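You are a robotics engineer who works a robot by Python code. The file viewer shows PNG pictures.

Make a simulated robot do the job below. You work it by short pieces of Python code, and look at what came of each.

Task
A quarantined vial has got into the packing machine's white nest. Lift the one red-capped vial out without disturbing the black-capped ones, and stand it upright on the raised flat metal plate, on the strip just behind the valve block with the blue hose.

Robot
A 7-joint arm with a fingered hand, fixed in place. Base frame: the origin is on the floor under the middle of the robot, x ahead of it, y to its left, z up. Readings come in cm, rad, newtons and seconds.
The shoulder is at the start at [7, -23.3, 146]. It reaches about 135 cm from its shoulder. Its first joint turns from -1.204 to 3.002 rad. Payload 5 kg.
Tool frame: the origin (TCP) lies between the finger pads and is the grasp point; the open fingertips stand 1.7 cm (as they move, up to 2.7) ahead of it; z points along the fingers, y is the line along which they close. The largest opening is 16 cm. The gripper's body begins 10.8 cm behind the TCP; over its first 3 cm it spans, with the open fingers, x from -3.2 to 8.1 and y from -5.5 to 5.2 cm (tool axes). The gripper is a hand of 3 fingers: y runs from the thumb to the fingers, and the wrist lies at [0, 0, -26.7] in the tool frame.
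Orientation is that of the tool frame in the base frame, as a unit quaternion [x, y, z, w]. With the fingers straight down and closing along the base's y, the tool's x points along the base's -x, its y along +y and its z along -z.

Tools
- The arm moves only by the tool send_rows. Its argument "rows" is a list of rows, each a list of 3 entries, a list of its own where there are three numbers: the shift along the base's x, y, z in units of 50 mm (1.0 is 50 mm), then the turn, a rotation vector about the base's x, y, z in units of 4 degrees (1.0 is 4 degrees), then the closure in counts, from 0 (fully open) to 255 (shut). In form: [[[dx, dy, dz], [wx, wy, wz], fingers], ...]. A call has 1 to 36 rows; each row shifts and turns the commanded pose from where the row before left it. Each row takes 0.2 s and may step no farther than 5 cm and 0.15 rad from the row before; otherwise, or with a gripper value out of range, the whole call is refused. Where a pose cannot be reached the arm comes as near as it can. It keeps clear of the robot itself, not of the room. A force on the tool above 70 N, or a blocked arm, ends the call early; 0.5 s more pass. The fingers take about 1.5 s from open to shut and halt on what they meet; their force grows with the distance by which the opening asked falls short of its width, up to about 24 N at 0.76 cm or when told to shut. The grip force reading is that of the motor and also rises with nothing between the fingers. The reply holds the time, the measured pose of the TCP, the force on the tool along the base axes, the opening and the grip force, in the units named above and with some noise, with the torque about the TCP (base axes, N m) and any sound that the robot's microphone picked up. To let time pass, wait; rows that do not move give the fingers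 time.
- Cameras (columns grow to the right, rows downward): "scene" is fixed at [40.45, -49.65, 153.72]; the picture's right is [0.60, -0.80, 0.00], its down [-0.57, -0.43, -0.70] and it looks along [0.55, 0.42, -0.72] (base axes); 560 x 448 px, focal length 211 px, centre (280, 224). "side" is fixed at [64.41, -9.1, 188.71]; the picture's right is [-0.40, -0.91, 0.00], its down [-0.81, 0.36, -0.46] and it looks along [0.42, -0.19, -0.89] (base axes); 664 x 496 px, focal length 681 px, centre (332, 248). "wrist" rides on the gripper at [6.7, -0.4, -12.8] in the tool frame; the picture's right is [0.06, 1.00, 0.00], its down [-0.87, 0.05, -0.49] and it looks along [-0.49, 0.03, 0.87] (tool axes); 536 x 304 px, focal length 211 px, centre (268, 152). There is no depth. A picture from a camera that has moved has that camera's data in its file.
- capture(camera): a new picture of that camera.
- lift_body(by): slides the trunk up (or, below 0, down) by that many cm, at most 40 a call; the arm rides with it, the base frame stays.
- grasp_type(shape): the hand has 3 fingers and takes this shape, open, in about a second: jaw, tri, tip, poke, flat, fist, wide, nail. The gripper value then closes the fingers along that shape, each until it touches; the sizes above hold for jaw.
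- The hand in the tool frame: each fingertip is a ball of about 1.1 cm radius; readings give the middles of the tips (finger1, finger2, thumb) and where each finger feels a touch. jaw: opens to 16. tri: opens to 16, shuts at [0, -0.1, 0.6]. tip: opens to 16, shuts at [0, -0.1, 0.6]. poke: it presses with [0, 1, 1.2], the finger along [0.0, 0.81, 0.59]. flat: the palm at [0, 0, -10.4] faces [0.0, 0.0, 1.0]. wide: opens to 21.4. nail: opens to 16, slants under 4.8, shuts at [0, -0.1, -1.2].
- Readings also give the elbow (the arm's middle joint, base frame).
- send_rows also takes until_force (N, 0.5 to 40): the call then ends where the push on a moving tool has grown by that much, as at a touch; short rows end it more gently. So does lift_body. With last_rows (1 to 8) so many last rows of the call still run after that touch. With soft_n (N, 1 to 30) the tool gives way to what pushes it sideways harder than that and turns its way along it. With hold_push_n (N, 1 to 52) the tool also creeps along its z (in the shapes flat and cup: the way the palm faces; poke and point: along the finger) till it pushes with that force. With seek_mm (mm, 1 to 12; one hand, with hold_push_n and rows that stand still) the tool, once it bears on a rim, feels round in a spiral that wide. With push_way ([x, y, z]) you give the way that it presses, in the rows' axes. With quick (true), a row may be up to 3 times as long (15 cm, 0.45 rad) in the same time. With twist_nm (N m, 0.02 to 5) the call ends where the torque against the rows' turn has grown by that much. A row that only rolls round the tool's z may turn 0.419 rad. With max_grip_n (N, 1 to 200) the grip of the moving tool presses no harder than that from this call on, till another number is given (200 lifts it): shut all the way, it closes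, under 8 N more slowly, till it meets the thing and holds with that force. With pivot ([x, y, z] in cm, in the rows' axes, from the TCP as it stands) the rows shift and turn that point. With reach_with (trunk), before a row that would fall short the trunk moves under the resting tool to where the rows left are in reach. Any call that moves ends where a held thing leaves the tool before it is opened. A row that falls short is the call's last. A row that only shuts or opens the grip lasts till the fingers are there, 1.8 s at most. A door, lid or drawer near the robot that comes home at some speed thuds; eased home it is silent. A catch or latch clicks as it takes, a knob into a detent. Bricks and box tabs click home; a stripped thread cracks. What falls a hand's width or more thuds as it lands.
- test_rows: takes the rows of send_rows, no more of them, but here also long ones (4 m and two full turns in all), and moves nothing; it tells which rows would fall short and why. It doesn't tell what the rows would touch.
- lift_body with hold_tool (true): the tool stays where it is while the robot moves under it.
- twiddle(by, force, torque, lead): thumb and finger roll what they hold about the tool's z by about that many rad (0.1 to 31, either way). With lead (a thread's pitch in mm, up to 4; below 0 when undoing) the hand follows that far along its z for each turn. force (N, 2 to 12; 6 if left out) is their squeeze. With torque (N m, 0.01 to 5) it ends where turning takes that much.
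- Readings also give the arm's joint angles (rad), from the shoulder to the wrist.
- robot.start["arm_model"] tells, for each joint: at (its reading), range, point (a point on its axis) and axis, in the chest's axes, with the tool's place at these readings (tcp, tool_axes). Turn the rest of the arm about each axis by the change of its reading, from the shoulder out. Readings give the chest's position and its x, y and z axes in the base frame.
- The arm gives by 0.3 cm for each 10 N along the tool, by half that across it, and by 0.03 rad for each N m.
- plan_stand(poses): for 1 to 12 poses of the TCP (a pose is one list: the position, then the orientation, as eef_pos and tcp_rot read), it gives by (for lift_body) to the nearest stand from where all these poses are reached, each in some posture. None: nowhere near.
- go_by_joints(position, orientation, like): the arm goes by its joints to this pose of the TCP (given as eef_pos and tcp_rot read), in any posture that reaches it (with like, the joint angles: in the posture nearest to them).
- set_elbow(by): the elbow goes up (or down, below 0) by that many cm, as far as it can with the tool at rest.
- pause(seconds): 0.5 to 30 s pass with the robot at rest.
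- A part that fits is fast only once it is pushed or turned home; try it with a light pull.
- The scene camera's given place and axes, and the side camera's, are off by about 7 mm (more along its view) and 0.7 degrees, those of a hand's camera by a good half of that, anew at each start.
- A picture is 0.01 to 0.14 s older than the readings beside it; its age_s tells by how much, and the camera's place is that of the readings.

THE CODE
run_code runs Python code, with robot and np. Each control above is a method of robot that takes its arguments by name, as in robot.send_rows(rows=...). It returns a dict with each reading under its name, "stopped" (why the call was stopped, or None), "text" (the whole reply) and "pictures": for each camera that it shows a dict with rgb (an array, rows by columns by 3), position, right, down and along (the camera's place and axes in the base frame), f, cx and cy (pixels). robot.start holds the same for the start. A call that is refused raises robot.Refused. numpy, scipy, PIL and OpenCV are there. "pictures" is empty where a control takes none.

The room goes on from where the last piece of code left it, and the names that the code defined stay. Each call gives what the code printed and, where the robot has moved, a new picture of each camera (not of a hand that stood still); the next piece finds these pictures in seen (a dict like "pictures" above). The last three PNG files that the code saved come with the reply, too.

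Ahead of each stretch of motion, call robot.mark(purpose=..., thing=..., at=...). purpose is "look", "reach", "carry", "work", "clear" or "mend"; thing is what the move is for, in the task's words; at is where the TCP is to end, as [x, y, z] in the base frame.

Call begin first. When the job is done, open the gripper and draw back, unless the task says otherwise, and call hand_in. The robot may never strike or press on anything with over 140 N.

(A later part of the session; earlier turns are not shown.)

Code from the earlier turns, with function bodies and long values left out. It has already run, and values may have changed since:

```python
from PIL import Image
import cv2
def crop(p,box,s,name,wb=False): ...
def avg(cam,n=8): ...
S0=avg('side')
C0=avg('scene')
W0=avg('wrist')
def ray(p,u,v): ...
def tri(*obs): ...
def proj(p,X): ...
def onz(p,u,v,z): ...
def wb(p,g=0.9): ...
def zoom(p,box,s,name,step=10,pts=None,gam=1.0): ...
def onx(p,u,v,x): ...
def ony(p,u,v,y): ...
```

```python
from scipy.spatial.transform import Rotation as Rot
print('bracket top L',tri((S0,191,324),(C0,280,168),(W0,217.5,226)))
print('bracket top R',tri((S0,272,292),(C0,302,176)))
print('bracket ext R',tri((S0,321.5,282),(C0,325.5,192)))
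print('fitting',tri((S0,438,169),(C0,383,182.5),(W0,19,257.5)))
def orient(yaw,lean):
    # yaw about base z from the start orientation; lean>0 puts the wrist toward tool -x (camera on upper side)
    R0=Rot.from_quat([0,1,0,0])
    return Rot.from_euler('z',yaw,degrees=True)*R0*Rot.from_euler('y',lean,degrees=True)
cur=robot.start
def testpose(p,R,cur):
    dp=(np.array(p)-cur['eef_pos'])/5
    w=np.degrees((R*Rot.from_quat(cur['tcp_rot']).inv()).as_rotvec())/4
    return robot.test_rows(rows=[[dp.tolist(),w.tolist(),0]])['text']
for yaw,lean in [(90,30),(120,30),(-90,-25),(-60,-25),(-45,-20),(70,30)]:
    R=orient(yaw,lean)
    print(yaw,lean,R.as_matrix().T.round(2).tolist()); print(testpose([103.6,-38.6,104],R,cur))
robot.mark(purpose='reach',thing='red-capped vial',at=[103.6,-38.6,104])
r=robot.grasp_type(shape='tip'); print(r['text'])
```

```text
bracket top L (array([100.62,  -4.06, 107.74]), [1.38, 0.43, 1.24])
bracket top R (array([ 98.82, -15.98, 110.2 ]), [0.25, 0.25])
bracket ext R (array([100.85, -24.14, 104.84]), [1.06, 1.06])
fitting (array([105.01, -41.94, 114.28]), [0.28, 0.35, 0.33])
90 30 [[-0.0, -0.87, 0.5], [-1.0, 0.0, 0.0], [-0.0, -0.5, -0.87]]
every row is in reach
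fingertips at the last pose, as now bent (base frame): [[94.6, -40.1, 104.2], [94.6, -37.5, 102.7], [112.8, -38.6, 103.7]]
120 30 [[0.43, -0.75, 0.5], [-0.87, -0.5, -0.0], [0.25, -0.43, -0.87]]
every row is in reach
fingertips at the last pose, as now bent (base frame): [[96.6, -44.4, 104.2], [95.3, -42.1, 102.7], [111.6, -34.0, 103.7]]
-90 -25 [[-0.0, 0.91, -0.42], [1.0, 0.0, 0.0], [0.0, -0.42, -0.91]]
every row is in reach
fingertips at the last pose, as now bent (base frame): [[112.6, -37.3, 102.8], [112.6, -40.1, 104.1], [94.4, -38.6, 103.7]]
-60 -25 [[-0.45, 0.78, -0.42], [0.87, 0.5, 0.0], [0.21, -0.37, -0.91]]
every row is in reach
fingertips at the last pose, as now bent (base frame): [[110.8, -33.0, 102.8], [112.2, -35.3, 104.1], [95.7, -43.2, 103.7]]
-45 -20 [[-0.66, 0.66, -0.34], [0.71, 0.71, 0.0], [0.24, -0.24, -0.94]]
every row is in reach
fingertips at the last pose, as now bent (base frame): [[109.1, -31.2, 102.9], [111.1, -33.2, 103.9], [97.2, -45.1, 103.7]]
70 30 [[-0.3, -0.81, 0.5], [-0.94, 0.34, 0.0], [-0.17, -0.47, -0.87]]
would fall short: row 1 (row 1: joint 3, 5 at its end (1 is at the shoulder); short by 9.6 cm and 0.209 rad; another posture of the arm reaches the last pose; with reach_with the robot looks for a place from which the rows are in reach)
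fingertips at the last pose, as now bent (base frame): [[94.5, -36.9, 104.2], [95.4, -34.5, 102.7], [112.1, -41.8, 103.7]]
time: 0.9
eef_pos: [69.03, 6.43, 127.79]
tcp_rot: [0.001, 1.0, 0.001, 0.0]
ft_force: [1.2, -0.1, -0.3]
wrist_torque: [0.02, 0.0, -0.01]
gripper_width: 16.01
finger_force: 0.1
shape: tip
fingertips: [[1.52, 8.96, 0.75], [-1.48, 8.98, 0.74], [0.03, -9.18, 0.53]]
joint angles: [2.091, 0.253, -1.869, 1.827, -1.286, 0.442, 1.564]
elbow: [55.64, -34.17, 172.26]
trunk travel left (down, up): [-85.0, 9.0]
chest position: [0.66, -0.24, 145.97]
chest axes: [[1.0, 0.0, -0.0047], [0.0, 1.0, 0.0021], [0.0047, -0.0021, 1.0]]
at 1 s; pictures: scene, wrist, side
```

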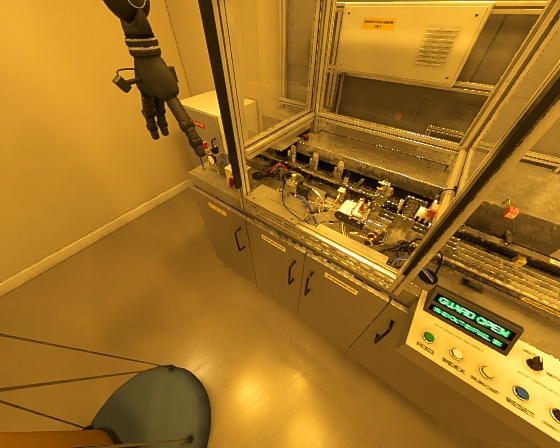

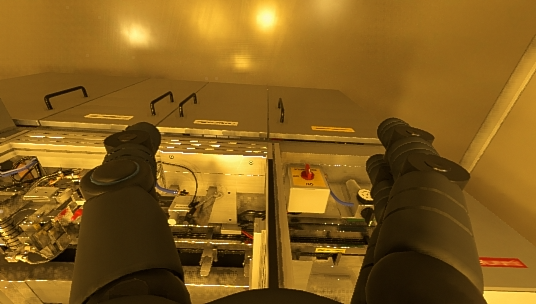

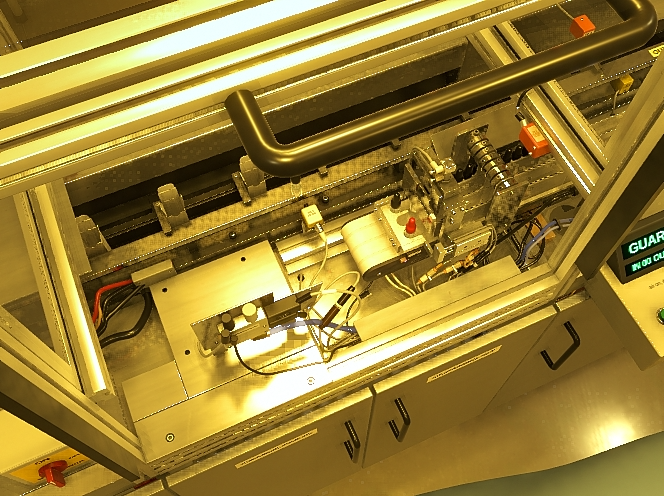

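```python
cur=r
def vline(obs):
    # vertical line from image points
    A=[];b=[]
    for p,u,v in obs:
        o,d=ray(p,u,v);n=np.array([-d[1],d[0]]);n/=np.linalg.norm(n);A.append(n);b.append(n@o[:2])
    x=np.linalg.lstsq(np.array(A),np.array(b),rcond=None)[0];return x.round(2),(np.array(A)@x-b).round(2)
print('left rail',vline([(S0,10,403),(S0,130,472),(C0,205,3),(C0,236.5,182),(W0,271,165),(W0,275,280)]))
print('right rail',vline([(S0,655,205),(S0,592,272),(C0,555,92),(C0,407,272)]))
M=robot.start['arm_model']
def fk(q,chest=None):
    chest=chest or cur
    pts=[np.array(p,float) for p in M['point']]+[np.array(M['tcp'],float)]
    ax=[np.array(a,float)/np.linalg.norm(a) for a in M['axis']]
    T=np.array(M['tool_axes'],float).T
    for i in range(7):
        Ri=Rot.from_rotvec(ax[i]*(q[i]-M['at'][i])).as_matrix()
        for j in range(i+1,8): pts[j]=pts[i]+Ri@(pts[j]-pts[i])
        for j in range(i+1,7): ax[j]=Ri@ax[j]
        T=Ri@T
    C=np.array(chest['chest axes']).T;c=np.array(chest['chest position'])
    return np.array([c+C@p for p in pts]),[C@a for a in ax],Rot.from_matrix(C@T)
def ik(q,p,R,n=30):
    q=np.array(q,float);lo,hi=np.array(M['range']).T
    for k in range(n):
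        pts,ax,T=fk(q)
        e=np.r_[(np.array(p)-pts[7])/100,(R*T.inv()).as_rotvec()*0.3]
        J=np.array([np.r_[np.cross(ax[i],pts[7]-pts[i])/100,ax[i]*0.3] for i in range(7)]).T
        q=np.clip(q+J.T@np.linalg.solve(J@J.T+1e-4*np.eye(6),e),lo,hi)
        if np.linalg.norm(e)<1e-4:break
    return q,np.linalg.norm(e)
from scipy.spatial.transform import Slerp
def segd(a,b,pt):
    t=np.clip((pt-a)@(b-a)/((b-a)@(b-a)),0,1);return np.linalg.norm(a+t*(b-a)-pt)
def sim(ways,cur):
    q=np.array(cur['joint angles']);p0=np.array(cur['eef_pos']);R0=Rot.from_quat(cur['tcp_rot'])
    for p1,R1 in ways:
        sl=Slerp([0,1],Rot.concatenate([R0,R1]));dm=[99,99]
        for t in np.linspace(0,1,11)[1:]:
            q,e=ik(q,p0+(np.array(p1)-p0)*t,sl(t));pts,_,_=fk(q);X=pts[:,[0,2]]
            for k,ob in enumerate([np.array([80.5,164.]),np.array([85.5,160.])]):
                dm[k]=min(dm[k],min(segd(X[i],X[i+1],ob) for i in (2,3,4,5)))
        print(np.round(p1,1),'q',q.round(2),'e',round(e,4),'elbow',pts[3].round(0),'j5',pts[4].round(0),'dist handle/door',np.round(dm,1))
        p0=np.array(p1,float);R0=R1
sim([([84,-26,115],orient(-50,-15)),([98,-34,111],orient(-60,-12)),([103.6,-38.6,104],orient(-60,-12)),([103.6,-38.6,111],orient(-60,-12)),([108,-25,113],orient(-80,-12)),([108,-13,110],orient(-90,-12)),([108,-13,99],orient(-90,-12))],cur)
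```

```text
left rail (array([87.67,  8.45]), array([-0.21,  0.28, -0.  , -0.04,  0.07, -0.09]))
right rail (array([ 86.75, -59.12]), array([ 0.43, -0.44,  0.06, -0.05]))
[ 84 -26 115] q [ 1.98  0.56 -2.13  1.72 -1.3   0.05  1.97] e 0.0 elbow [ 53. -51. 164.] j5 [ 78. -19. 150.] dist handle/door [12.2 12.9]
[ 98 -34 111] q [ 1.85  0.46 -2.18  1.19 -1.25  0.2   1.76] e 0.0 elbow [ 57. -46. 158.] j5 [ 93. -26. 146.] dist handle/door [12.8 10.9]
[103.6 -38.6 104. ] q [ 1.72  0.39 -2.24  0.9  -1.17  0.27  1.61] e 0.0 elbow [ 60. -42. 152.] j5 [ 99. -30. 138.] dist handle/door [13.6 11.5]
[103.6 -38.6 111. ] q [ 1.8   0.39 -2.23  0.93 -1.23  0.3   1.6 ] e 0.0 elbow [ 59. -42. 156.] j5 [ 98. -30. 145.] dist handle/door [13.3 10.8]
[108 -25 113] q [ 1.66 -0.01 -2.39  0.31 -1.42  0.6   1.73] e 0.0001 elbow [ 63. -20. 149.] j5 [105. -13. 146.] dist handle/door [13.2 10.4]
[108 -13 110] q [ 1.71 -0.18 -2.57  0.43 -1.12  1.04  2.32] e 0.1598 elbow [ 62. -11. 150.] j5 [101.   4. 143.] dist handle/door [16.8 13.7]
[108 -13  99] q [ 1.58 -0.19 -2.57  0.38 -0.97  1.03  2.45] e 0.1881 elbow [ 62. -11. 143.] j5 [101.   3. 134.] dist handle/door [17.6 14.6]
at 1 s; pictures: none, as the robot has not moved
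```

```python
def rows_for(ways,cur,grip=0):
    rows=[];p0=np.array(cur['eef_pos']);R0=Rot.from_quat(cur['tcp_rot'])
    for p1,R1 in ways:
        rows.append([((np.array(p1)-p0)/5).tolist(),(np.degrees((R1*R0.inv()).as_rotvec())/4).tolist(),grip]);p0=np.array(p1,float);R0=R1
    return rows
def orient2(yaw,az,lean):
    # yaw of the hand, then lean the wrist toward azimuth az by lean degrees
    a=np.radians(az);axis=np.array([-np.sin(a),np.cos(a),0])
    return Rot.from_rotvec(axis*np.radians(lean))*orient(yaw,0)
for yaw,lean,yaw2 in [(-60,-12,-90),(-60,-12,-70),(-60,-12,-60),(-45,-12,-45),(-45,-10,-60),(-60,-5,-90),(-45,0,-90),(-45,0,-60),(120,15,120),(120,15,150),(135,15,180),(120,15,90)]:
    G=orient(yaw,lean);Pq=orient(yaw2,lean)
    ways=[([84,-26,115],G),([98,-34,111],G),([103.6,-38.6,104],G),([103.6,-38.6,111],G),([107.5,-27,112],Pq),([107.5,-13,110],Pq),([107.5,-13,99.5],Pq)]
    print(yaw,lean,yaw2,robot.test_rows(rows=rows_for(ways,cur))['text'].split('\n')[0])
```

```text
-60 -12 -90 would fall short: row 6, 7 (row 6: joint 3 at its end (1 is at the shoulder); short by 11.6 cm and 0.0 rad; another posture of the arm reaches the last pose; with reach_with the robot looks for a place from which the rows are in reach)
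-60 -12 -70 every row is in reach
-60 -12 -60 every row is in reach
-45 -12 -45 every row is in reach
-45 -10 -60 every row is in reach
-60 -5 -90 would fall short: row 7 (row 7: joint 3 at its end (1 is at the shoulder); short by 10.5 cm and 0.0 rad; another posture of the arm reaches the last pose; with reach_with the robot looks for a place from which the rows are in reach)
-45 0 -90 every row is in reach
-45 0 -60 every row is in reach
120 15 120 every row is in reach
120 15 150 every row is in reach
135 15 180 every row is in reach
120 15 90 would fall short: row 6, 7 (row 6: joint 3 at its end (1 is at the shoulder); short by 14.1 cm and 0.0 rad; another posture of the arm reaches the last pose; with reach_with the robot looks for a place from which the rows are in reach)
at 1 s; pictures: scene, wrist, side
```

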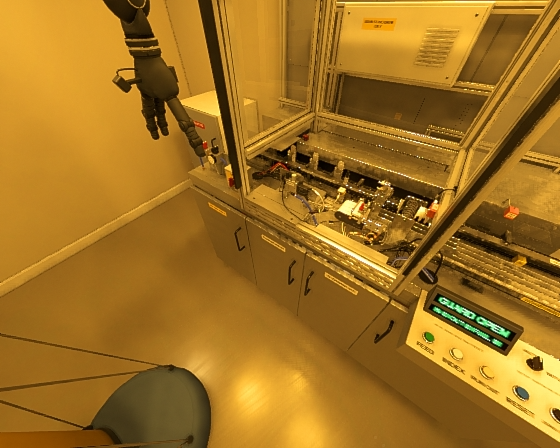

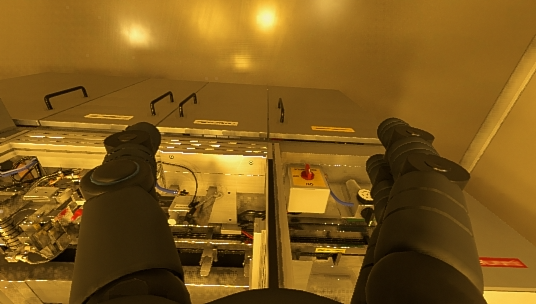

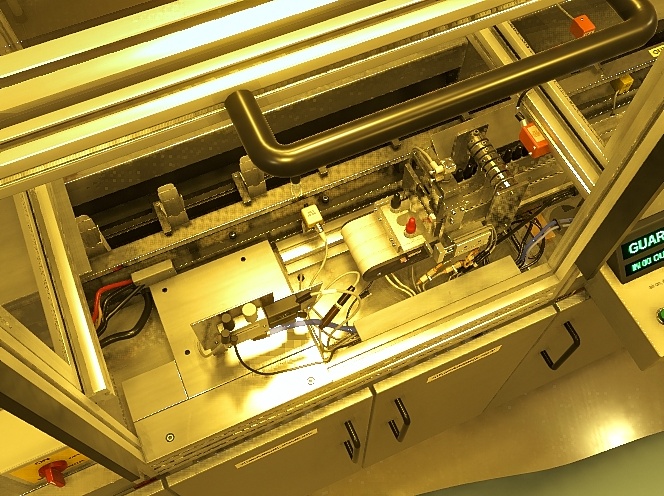

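```python
from scipy.interpolate import CubicSpline, PchipInterpolator
from scipy.spatial.transform import RotationSpline
cmd={'p':np.array(cur['eef_pos'],float),'R':Rot.from_quat(cur['tcp_rot']),'g':0}
def path(ways,n,g1=None,gspan=(0,1),ease=True):
    ps=np.array([cmd['p']]+[w[0] for w in ways],float);Rs=Rot.concatenate([cmd['R']]+[w[1] for w in ways])
    d=np.linalg.norm(np.diff(ps,axis=0),axis=1)+10*(Rs[1:]*Rs[:-1].inv()).magnitude()+1e-6
    s=np.r_[0,np.cumsum(d)];s/=s[-1]
    f=PchipInterpolator(s,ps);sl=Slerp(s,Rs)
    t=np.linspace(0,1,n+1)
    u=(0.6*(1-np.cos(np.pi*t))/2+0.4*t) if ease else t
    u=np.clip(u,0,1);Pp=f(u);Rr=sl(u);g0=cmd['g'];g1=g0 if g1 is None else g1
    rows=[]
    for i in range(n):
        k=np.clip((t[i+1]-gspan[0])/(gspan[1]-gspan[0]),0,1)
        rows.append([((Pp[i+1]-Pp[i])/5).tolist(),(np.degrees((Rr[i+1]*Rr[i].inv()).as_rotvec())/4).tolist(),int(round(g0+(g1-g0)*k))])
    return rows,{'p':ps[-1],'R':Rs[-1],'g':g1}
def go(ways,n,g1=None,gspan=(0,1),ease=True,**kw):
    global cur
    rows,end=path(ways,n,g1,gspan,ease)
    t=robot.test_rows(rows=rows)['text']
    if not t.startswith('every row'): print('NOT SENT',t); return
    cur=robot.send_rows(rows=rows,**kw);print(cur['text'])
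    if cur['stopped']: cmd.update(p=np.array(cur['eef_pos'],float),R=Rot.from_quat(cur['tcp_rot']),g=end['g'])
    else: cmd.update(end)
    return cur
def tips_tool(c):
    return c['fingertips']
robot.mark(purpose='reach',thing='red-capped vial',at=[103.6,-38.6,104])
go([([81,-18,117.5],orient(-35,-8)),([95,-32,113],orient(-55,-12))],20,g1=175,gspan=(0,0.8),until_force=None) if False else go([([81,-18,117.5],orient(-35,-8)),([95,-32,113],orient(-55,-12))],20,g1=175,gspan=(0,0.8))
W1=avg('wrist');S1=avg('side',4);C1=avg('scene',4)
crop(W1,(0,0,536,304),3,'a.png')
```

```text
time: 6.1
eef_pos: [94.93, -31.91, 113.07]
tcp_rot: [0.459, 0.882, -0.048, 0.092]
ft_force: [0.1, 0.3, 0.8]
wrist_torque: [-0.02, 0.02, -0.01]
gripper_width: 5.1
finger_force: 0.1
shape: tip
fingertips: [[1.45, 3.56, 0.54], [-1.44, 3.63, 0.65], [-0.02, -3.74, 0.36]]
joint angles: [1.957, 0.478, -2.257, 1.375, -1.196, 0.218, 1.817]
elbow: [55.37, -46.58, 163.09]
joints allow a turn about the tool's z of: [1.222, -4.887]
trunk travel left (down, up): [-85.0, 9.0]
chest position: [0.77, -0.65, 145.91]
chest axes: [[1.0, 0.0, -0.0054], [0.0, 1.0, 0.0036], [0.0054, -0.0036, 1.0]]
at 6 s; pictures: scene, wrist, side, a.png
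```

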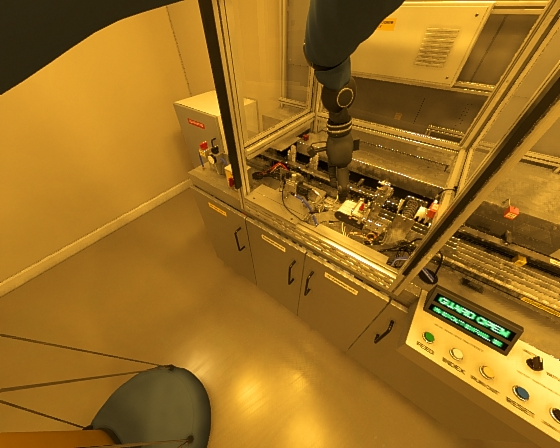

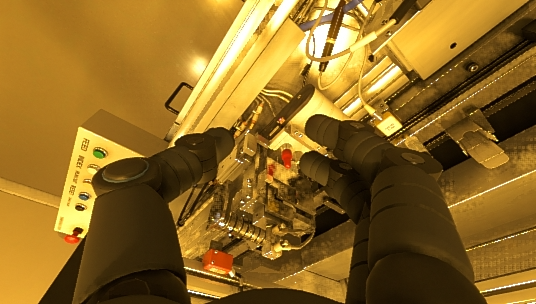

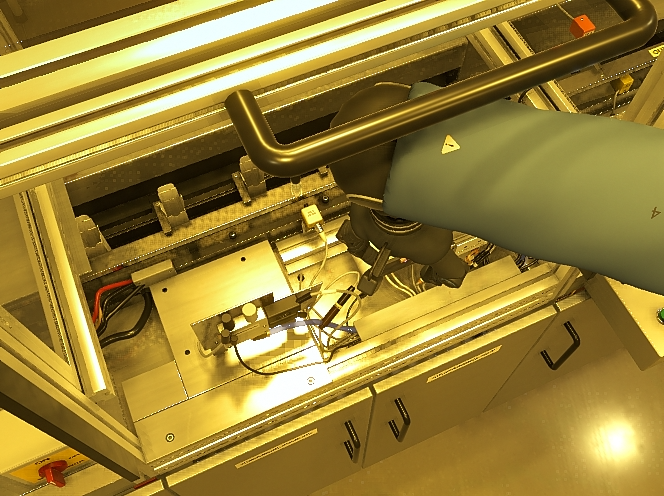

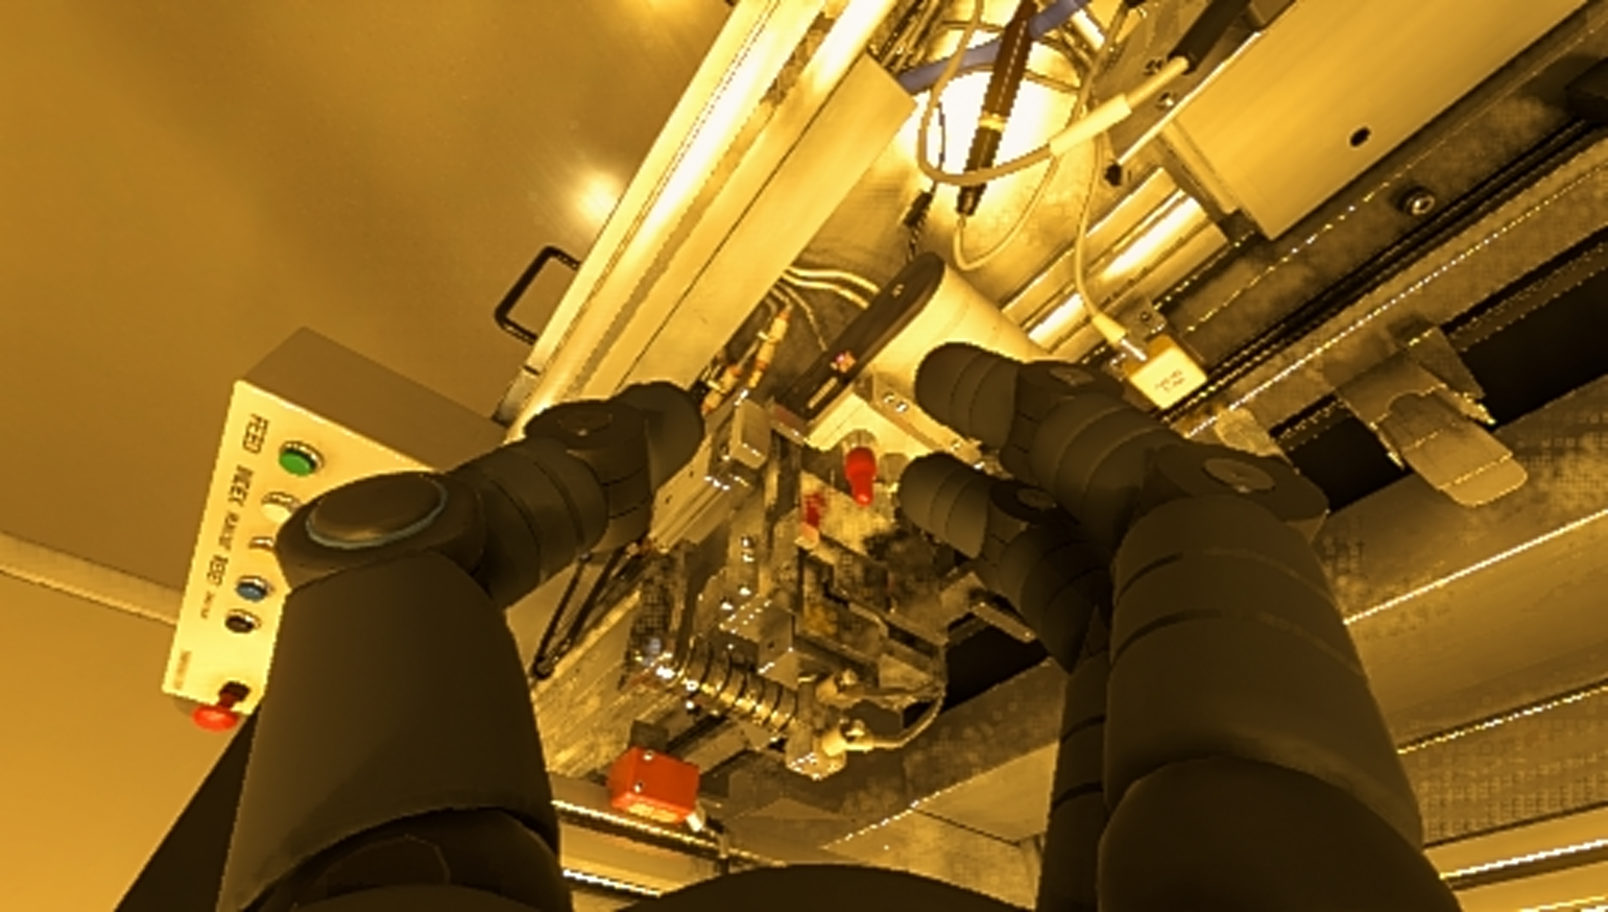

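```python
c1=cur
def totool(p,c):
    R=Rot.from_quat(c['tcp_rot']).inv();q=dict(p)
    q['position']=R.apply(np.array(p['position'])-c['eef_pos'])
    for k in ('right','down','along'):q[k]=R.apply(p[k])
    return q
T1=totool(W1,c1);print({k:np.round(v,3) for k,v in T1.items() if k!='rgb'})
print('tips proj',[proj(T1,t).round(1) for t in c1['fingertips']])
for x in (1.0,1.5):
    print('thumb',onx(T1,126,170,x),onx(T1,195,141,x))
for x in (2.5,2.9):
    print('f1',onx(T1,411,158,x),onx(T1,357,126,x))
print('f2',onx(T1,345,166,-0.4))
T0=totool(W0,robot.start)
print('open thumb',onx(T0,115,175,1.4),onx(T0,126,138,1.1),'f1',onx(T0,438,166,2.7),onx(T0,413,133,2.5))
zoom(W1,(235,105,335,205),10,'a.png',gam=0.8)
zoom(W1,(230,170,330,270),10,'b.png',gam=0.7)
zoom(C1,(290,110,410,230),8,'c.png',gam=0.7)
```

```text
{'position': array([  6.835,  -0.3  , -12.909]), 'right': array([0.062, 0.998, 0.   ]), 'down': array([-0.868,  0.054, -0.493]), 'along': array([-0.492,  0.03 ,  0.87 ]), 'f': np.float64(211.2), 'cx': np.float64(268.0), 'cy': np.float64(152.0), 'age_s': np.float64(0.032)}
tips proj [array([319.4, 126.6]), array([313.1, 161.5]), array([213., 141.])]
thumb [ 1.   -6.41 -4.96] [ 1.   -4.26 -1.74]
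thumb [ 1.5  -5.89 -5.64] [ 1.5  -3.92 -2.7 ]
f1 [ 2.5   6.16 -5.09] [ 2.5   5.07 -1.66]
f1 [ 2.9   5.57 -5.81] [ 2.9   4.57 -2.7 ]
f2 [-0.4   5.16 -1.41]
open thumb [ 1.4  -5.99 -6.12] [ 1.1  -7.81 -2.36] f1 [ 2.7   6.51 -6.21] [ 2.5   7.86 -2.53]
at 6 s; pictures: a.png, b.png, c.png
```

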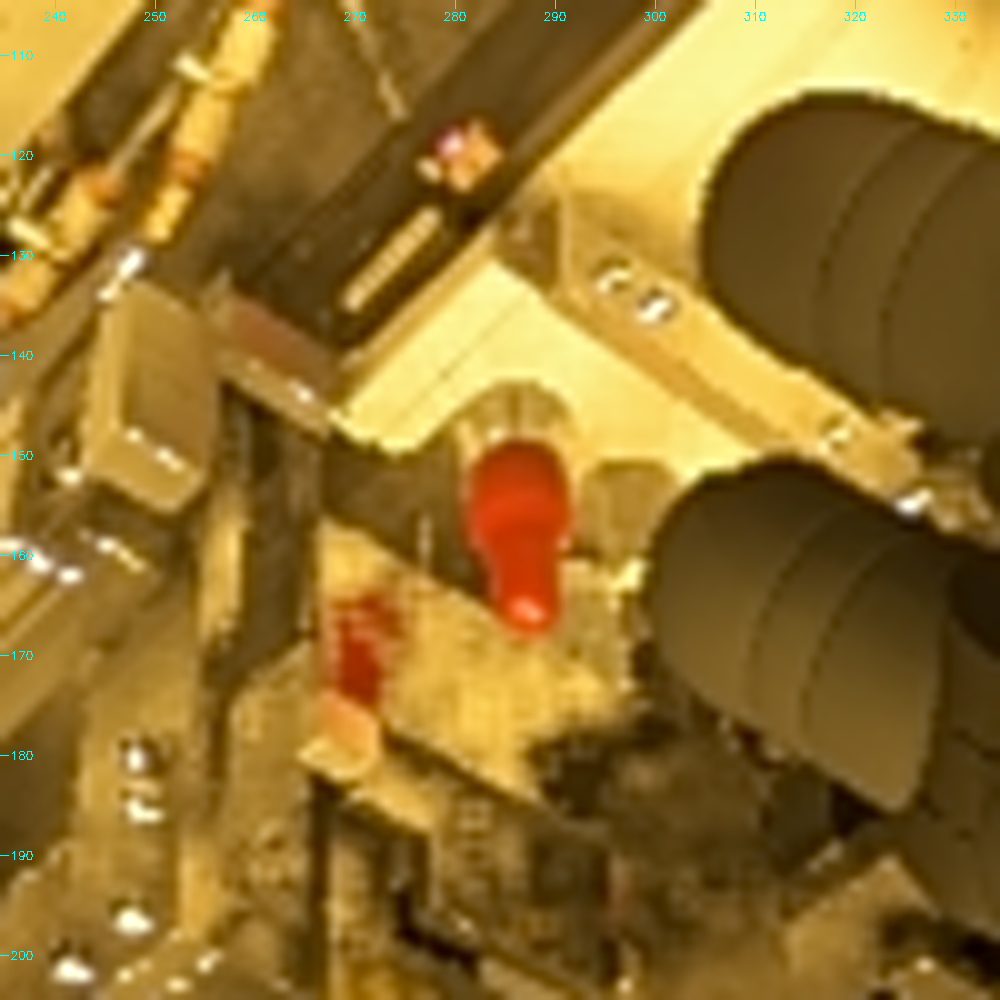

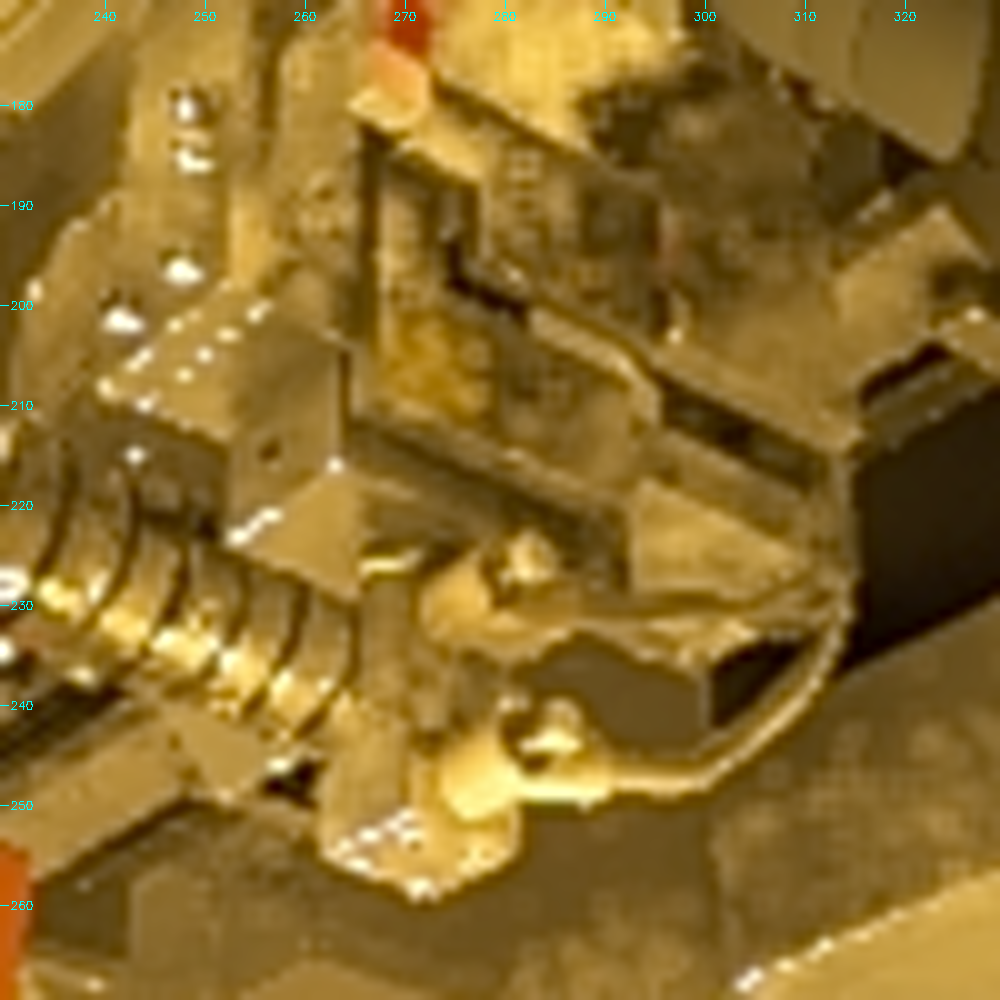

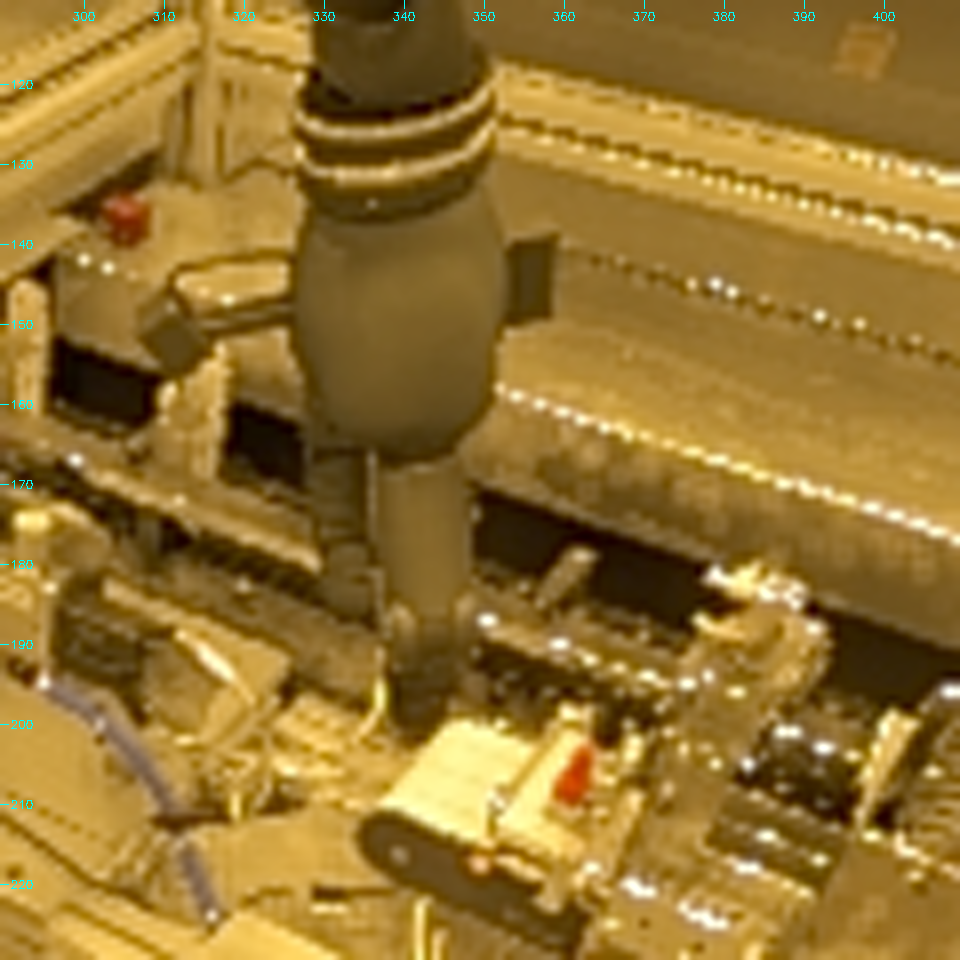

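```python
zoom(W1,(280,0,500,170),6,'a.png',step=20)
zoom(S0,(215,190,415,320),6,'b.png',step=20)
zoom(W1,(40,100,260,290),5,'c.png',step=20)
```

```text
at 6 s; pictures: a.png, b.png, c.png
```

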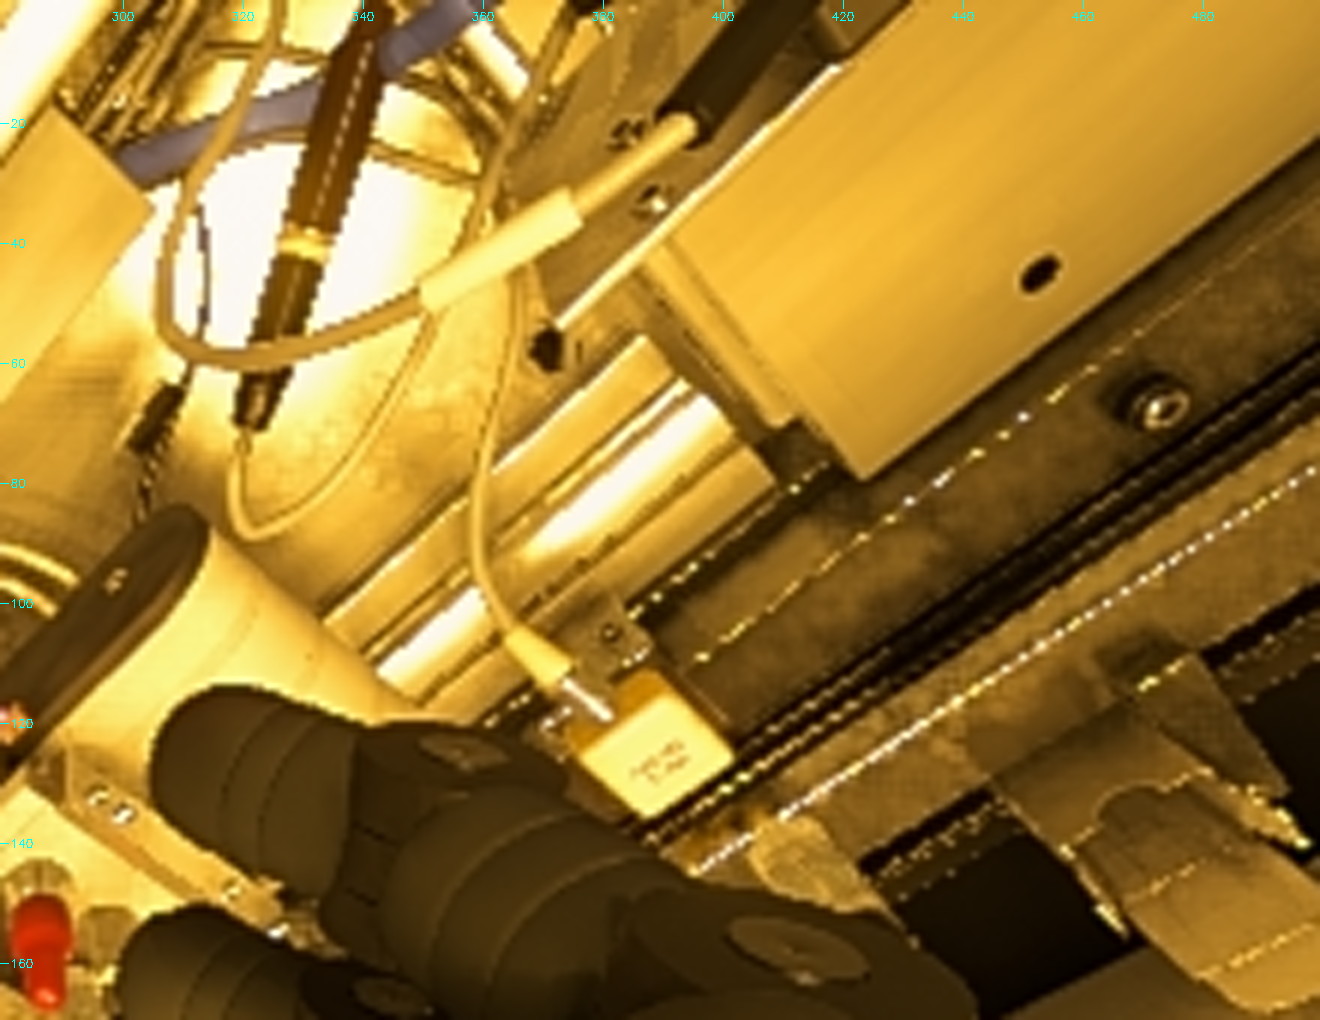

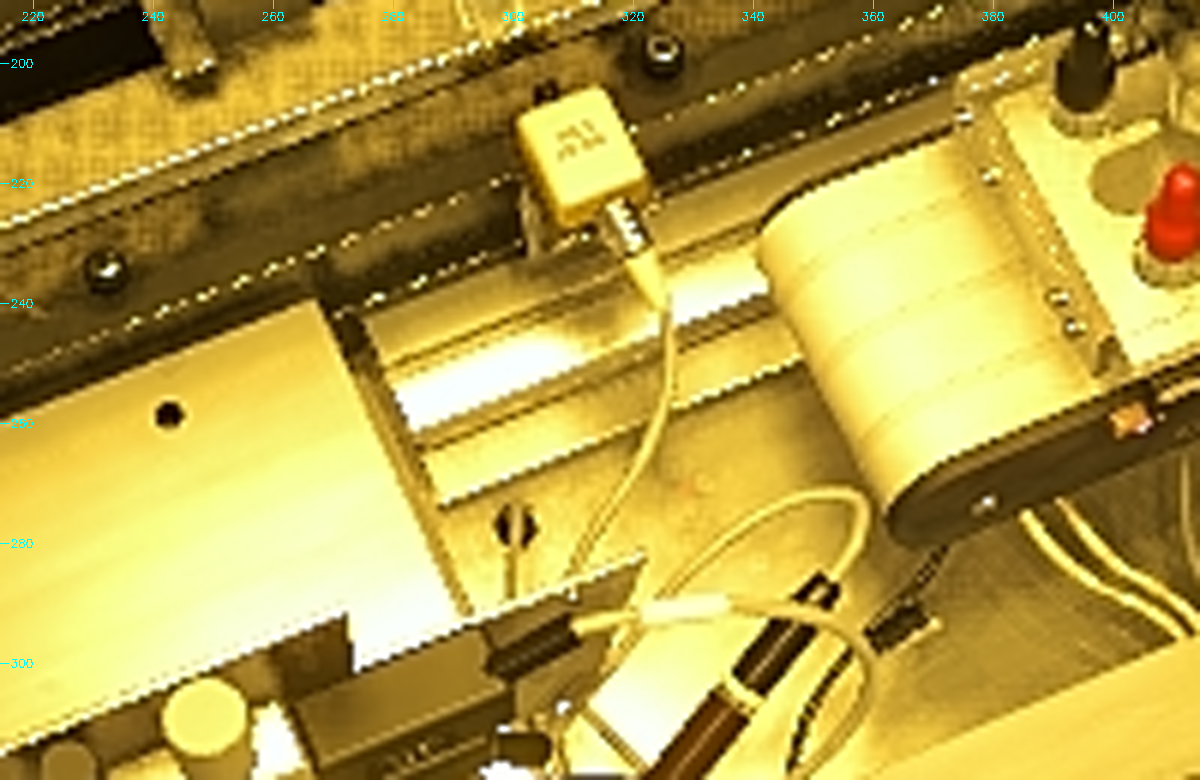

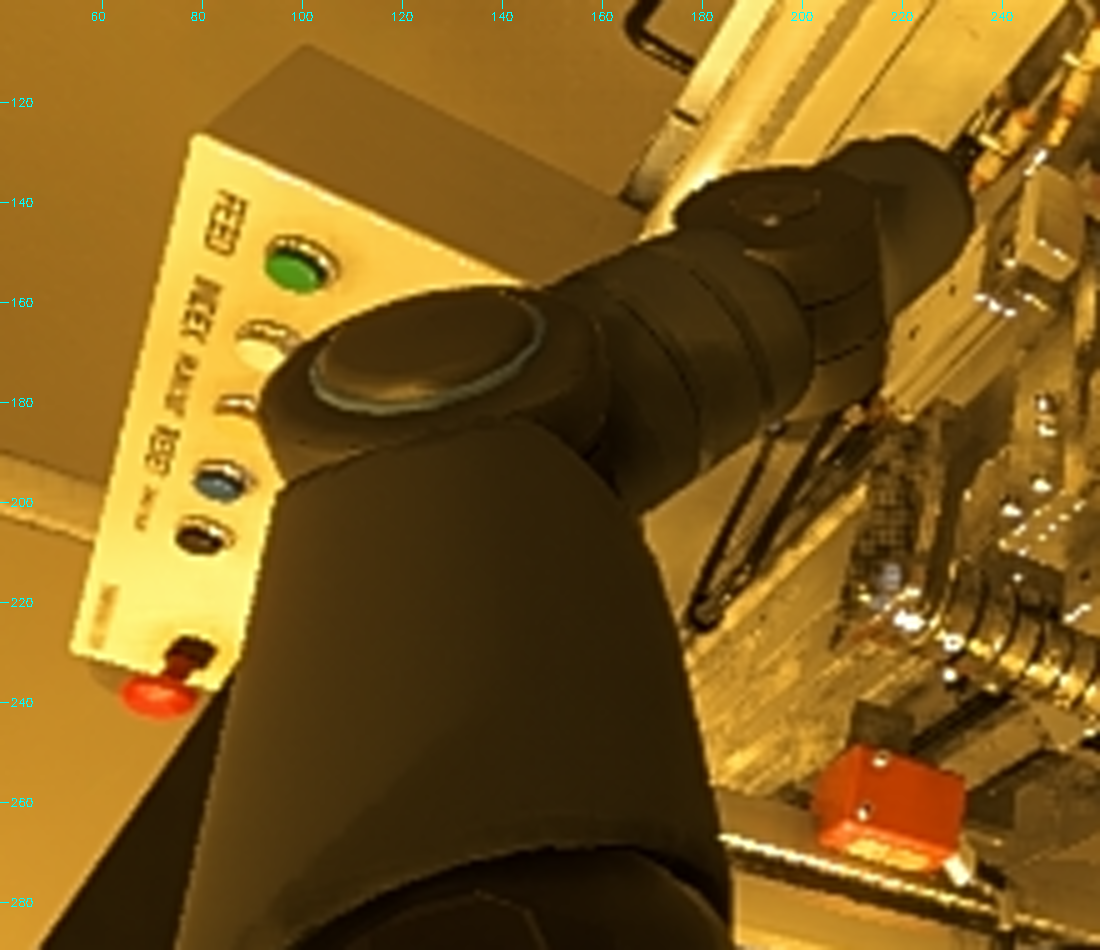

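```python
zoom(C0,(360,270,560,440),5,'a.png',step=20)
zoom(S0,(400,110,580,290),6,'b.png',step=20,gam=0.8)
zoom(C0,(330,160,470,270),8,'c.png',step=10,gam=0.8)
```

```text
at 6 s; pictures: a.png, b.png, c.png
```

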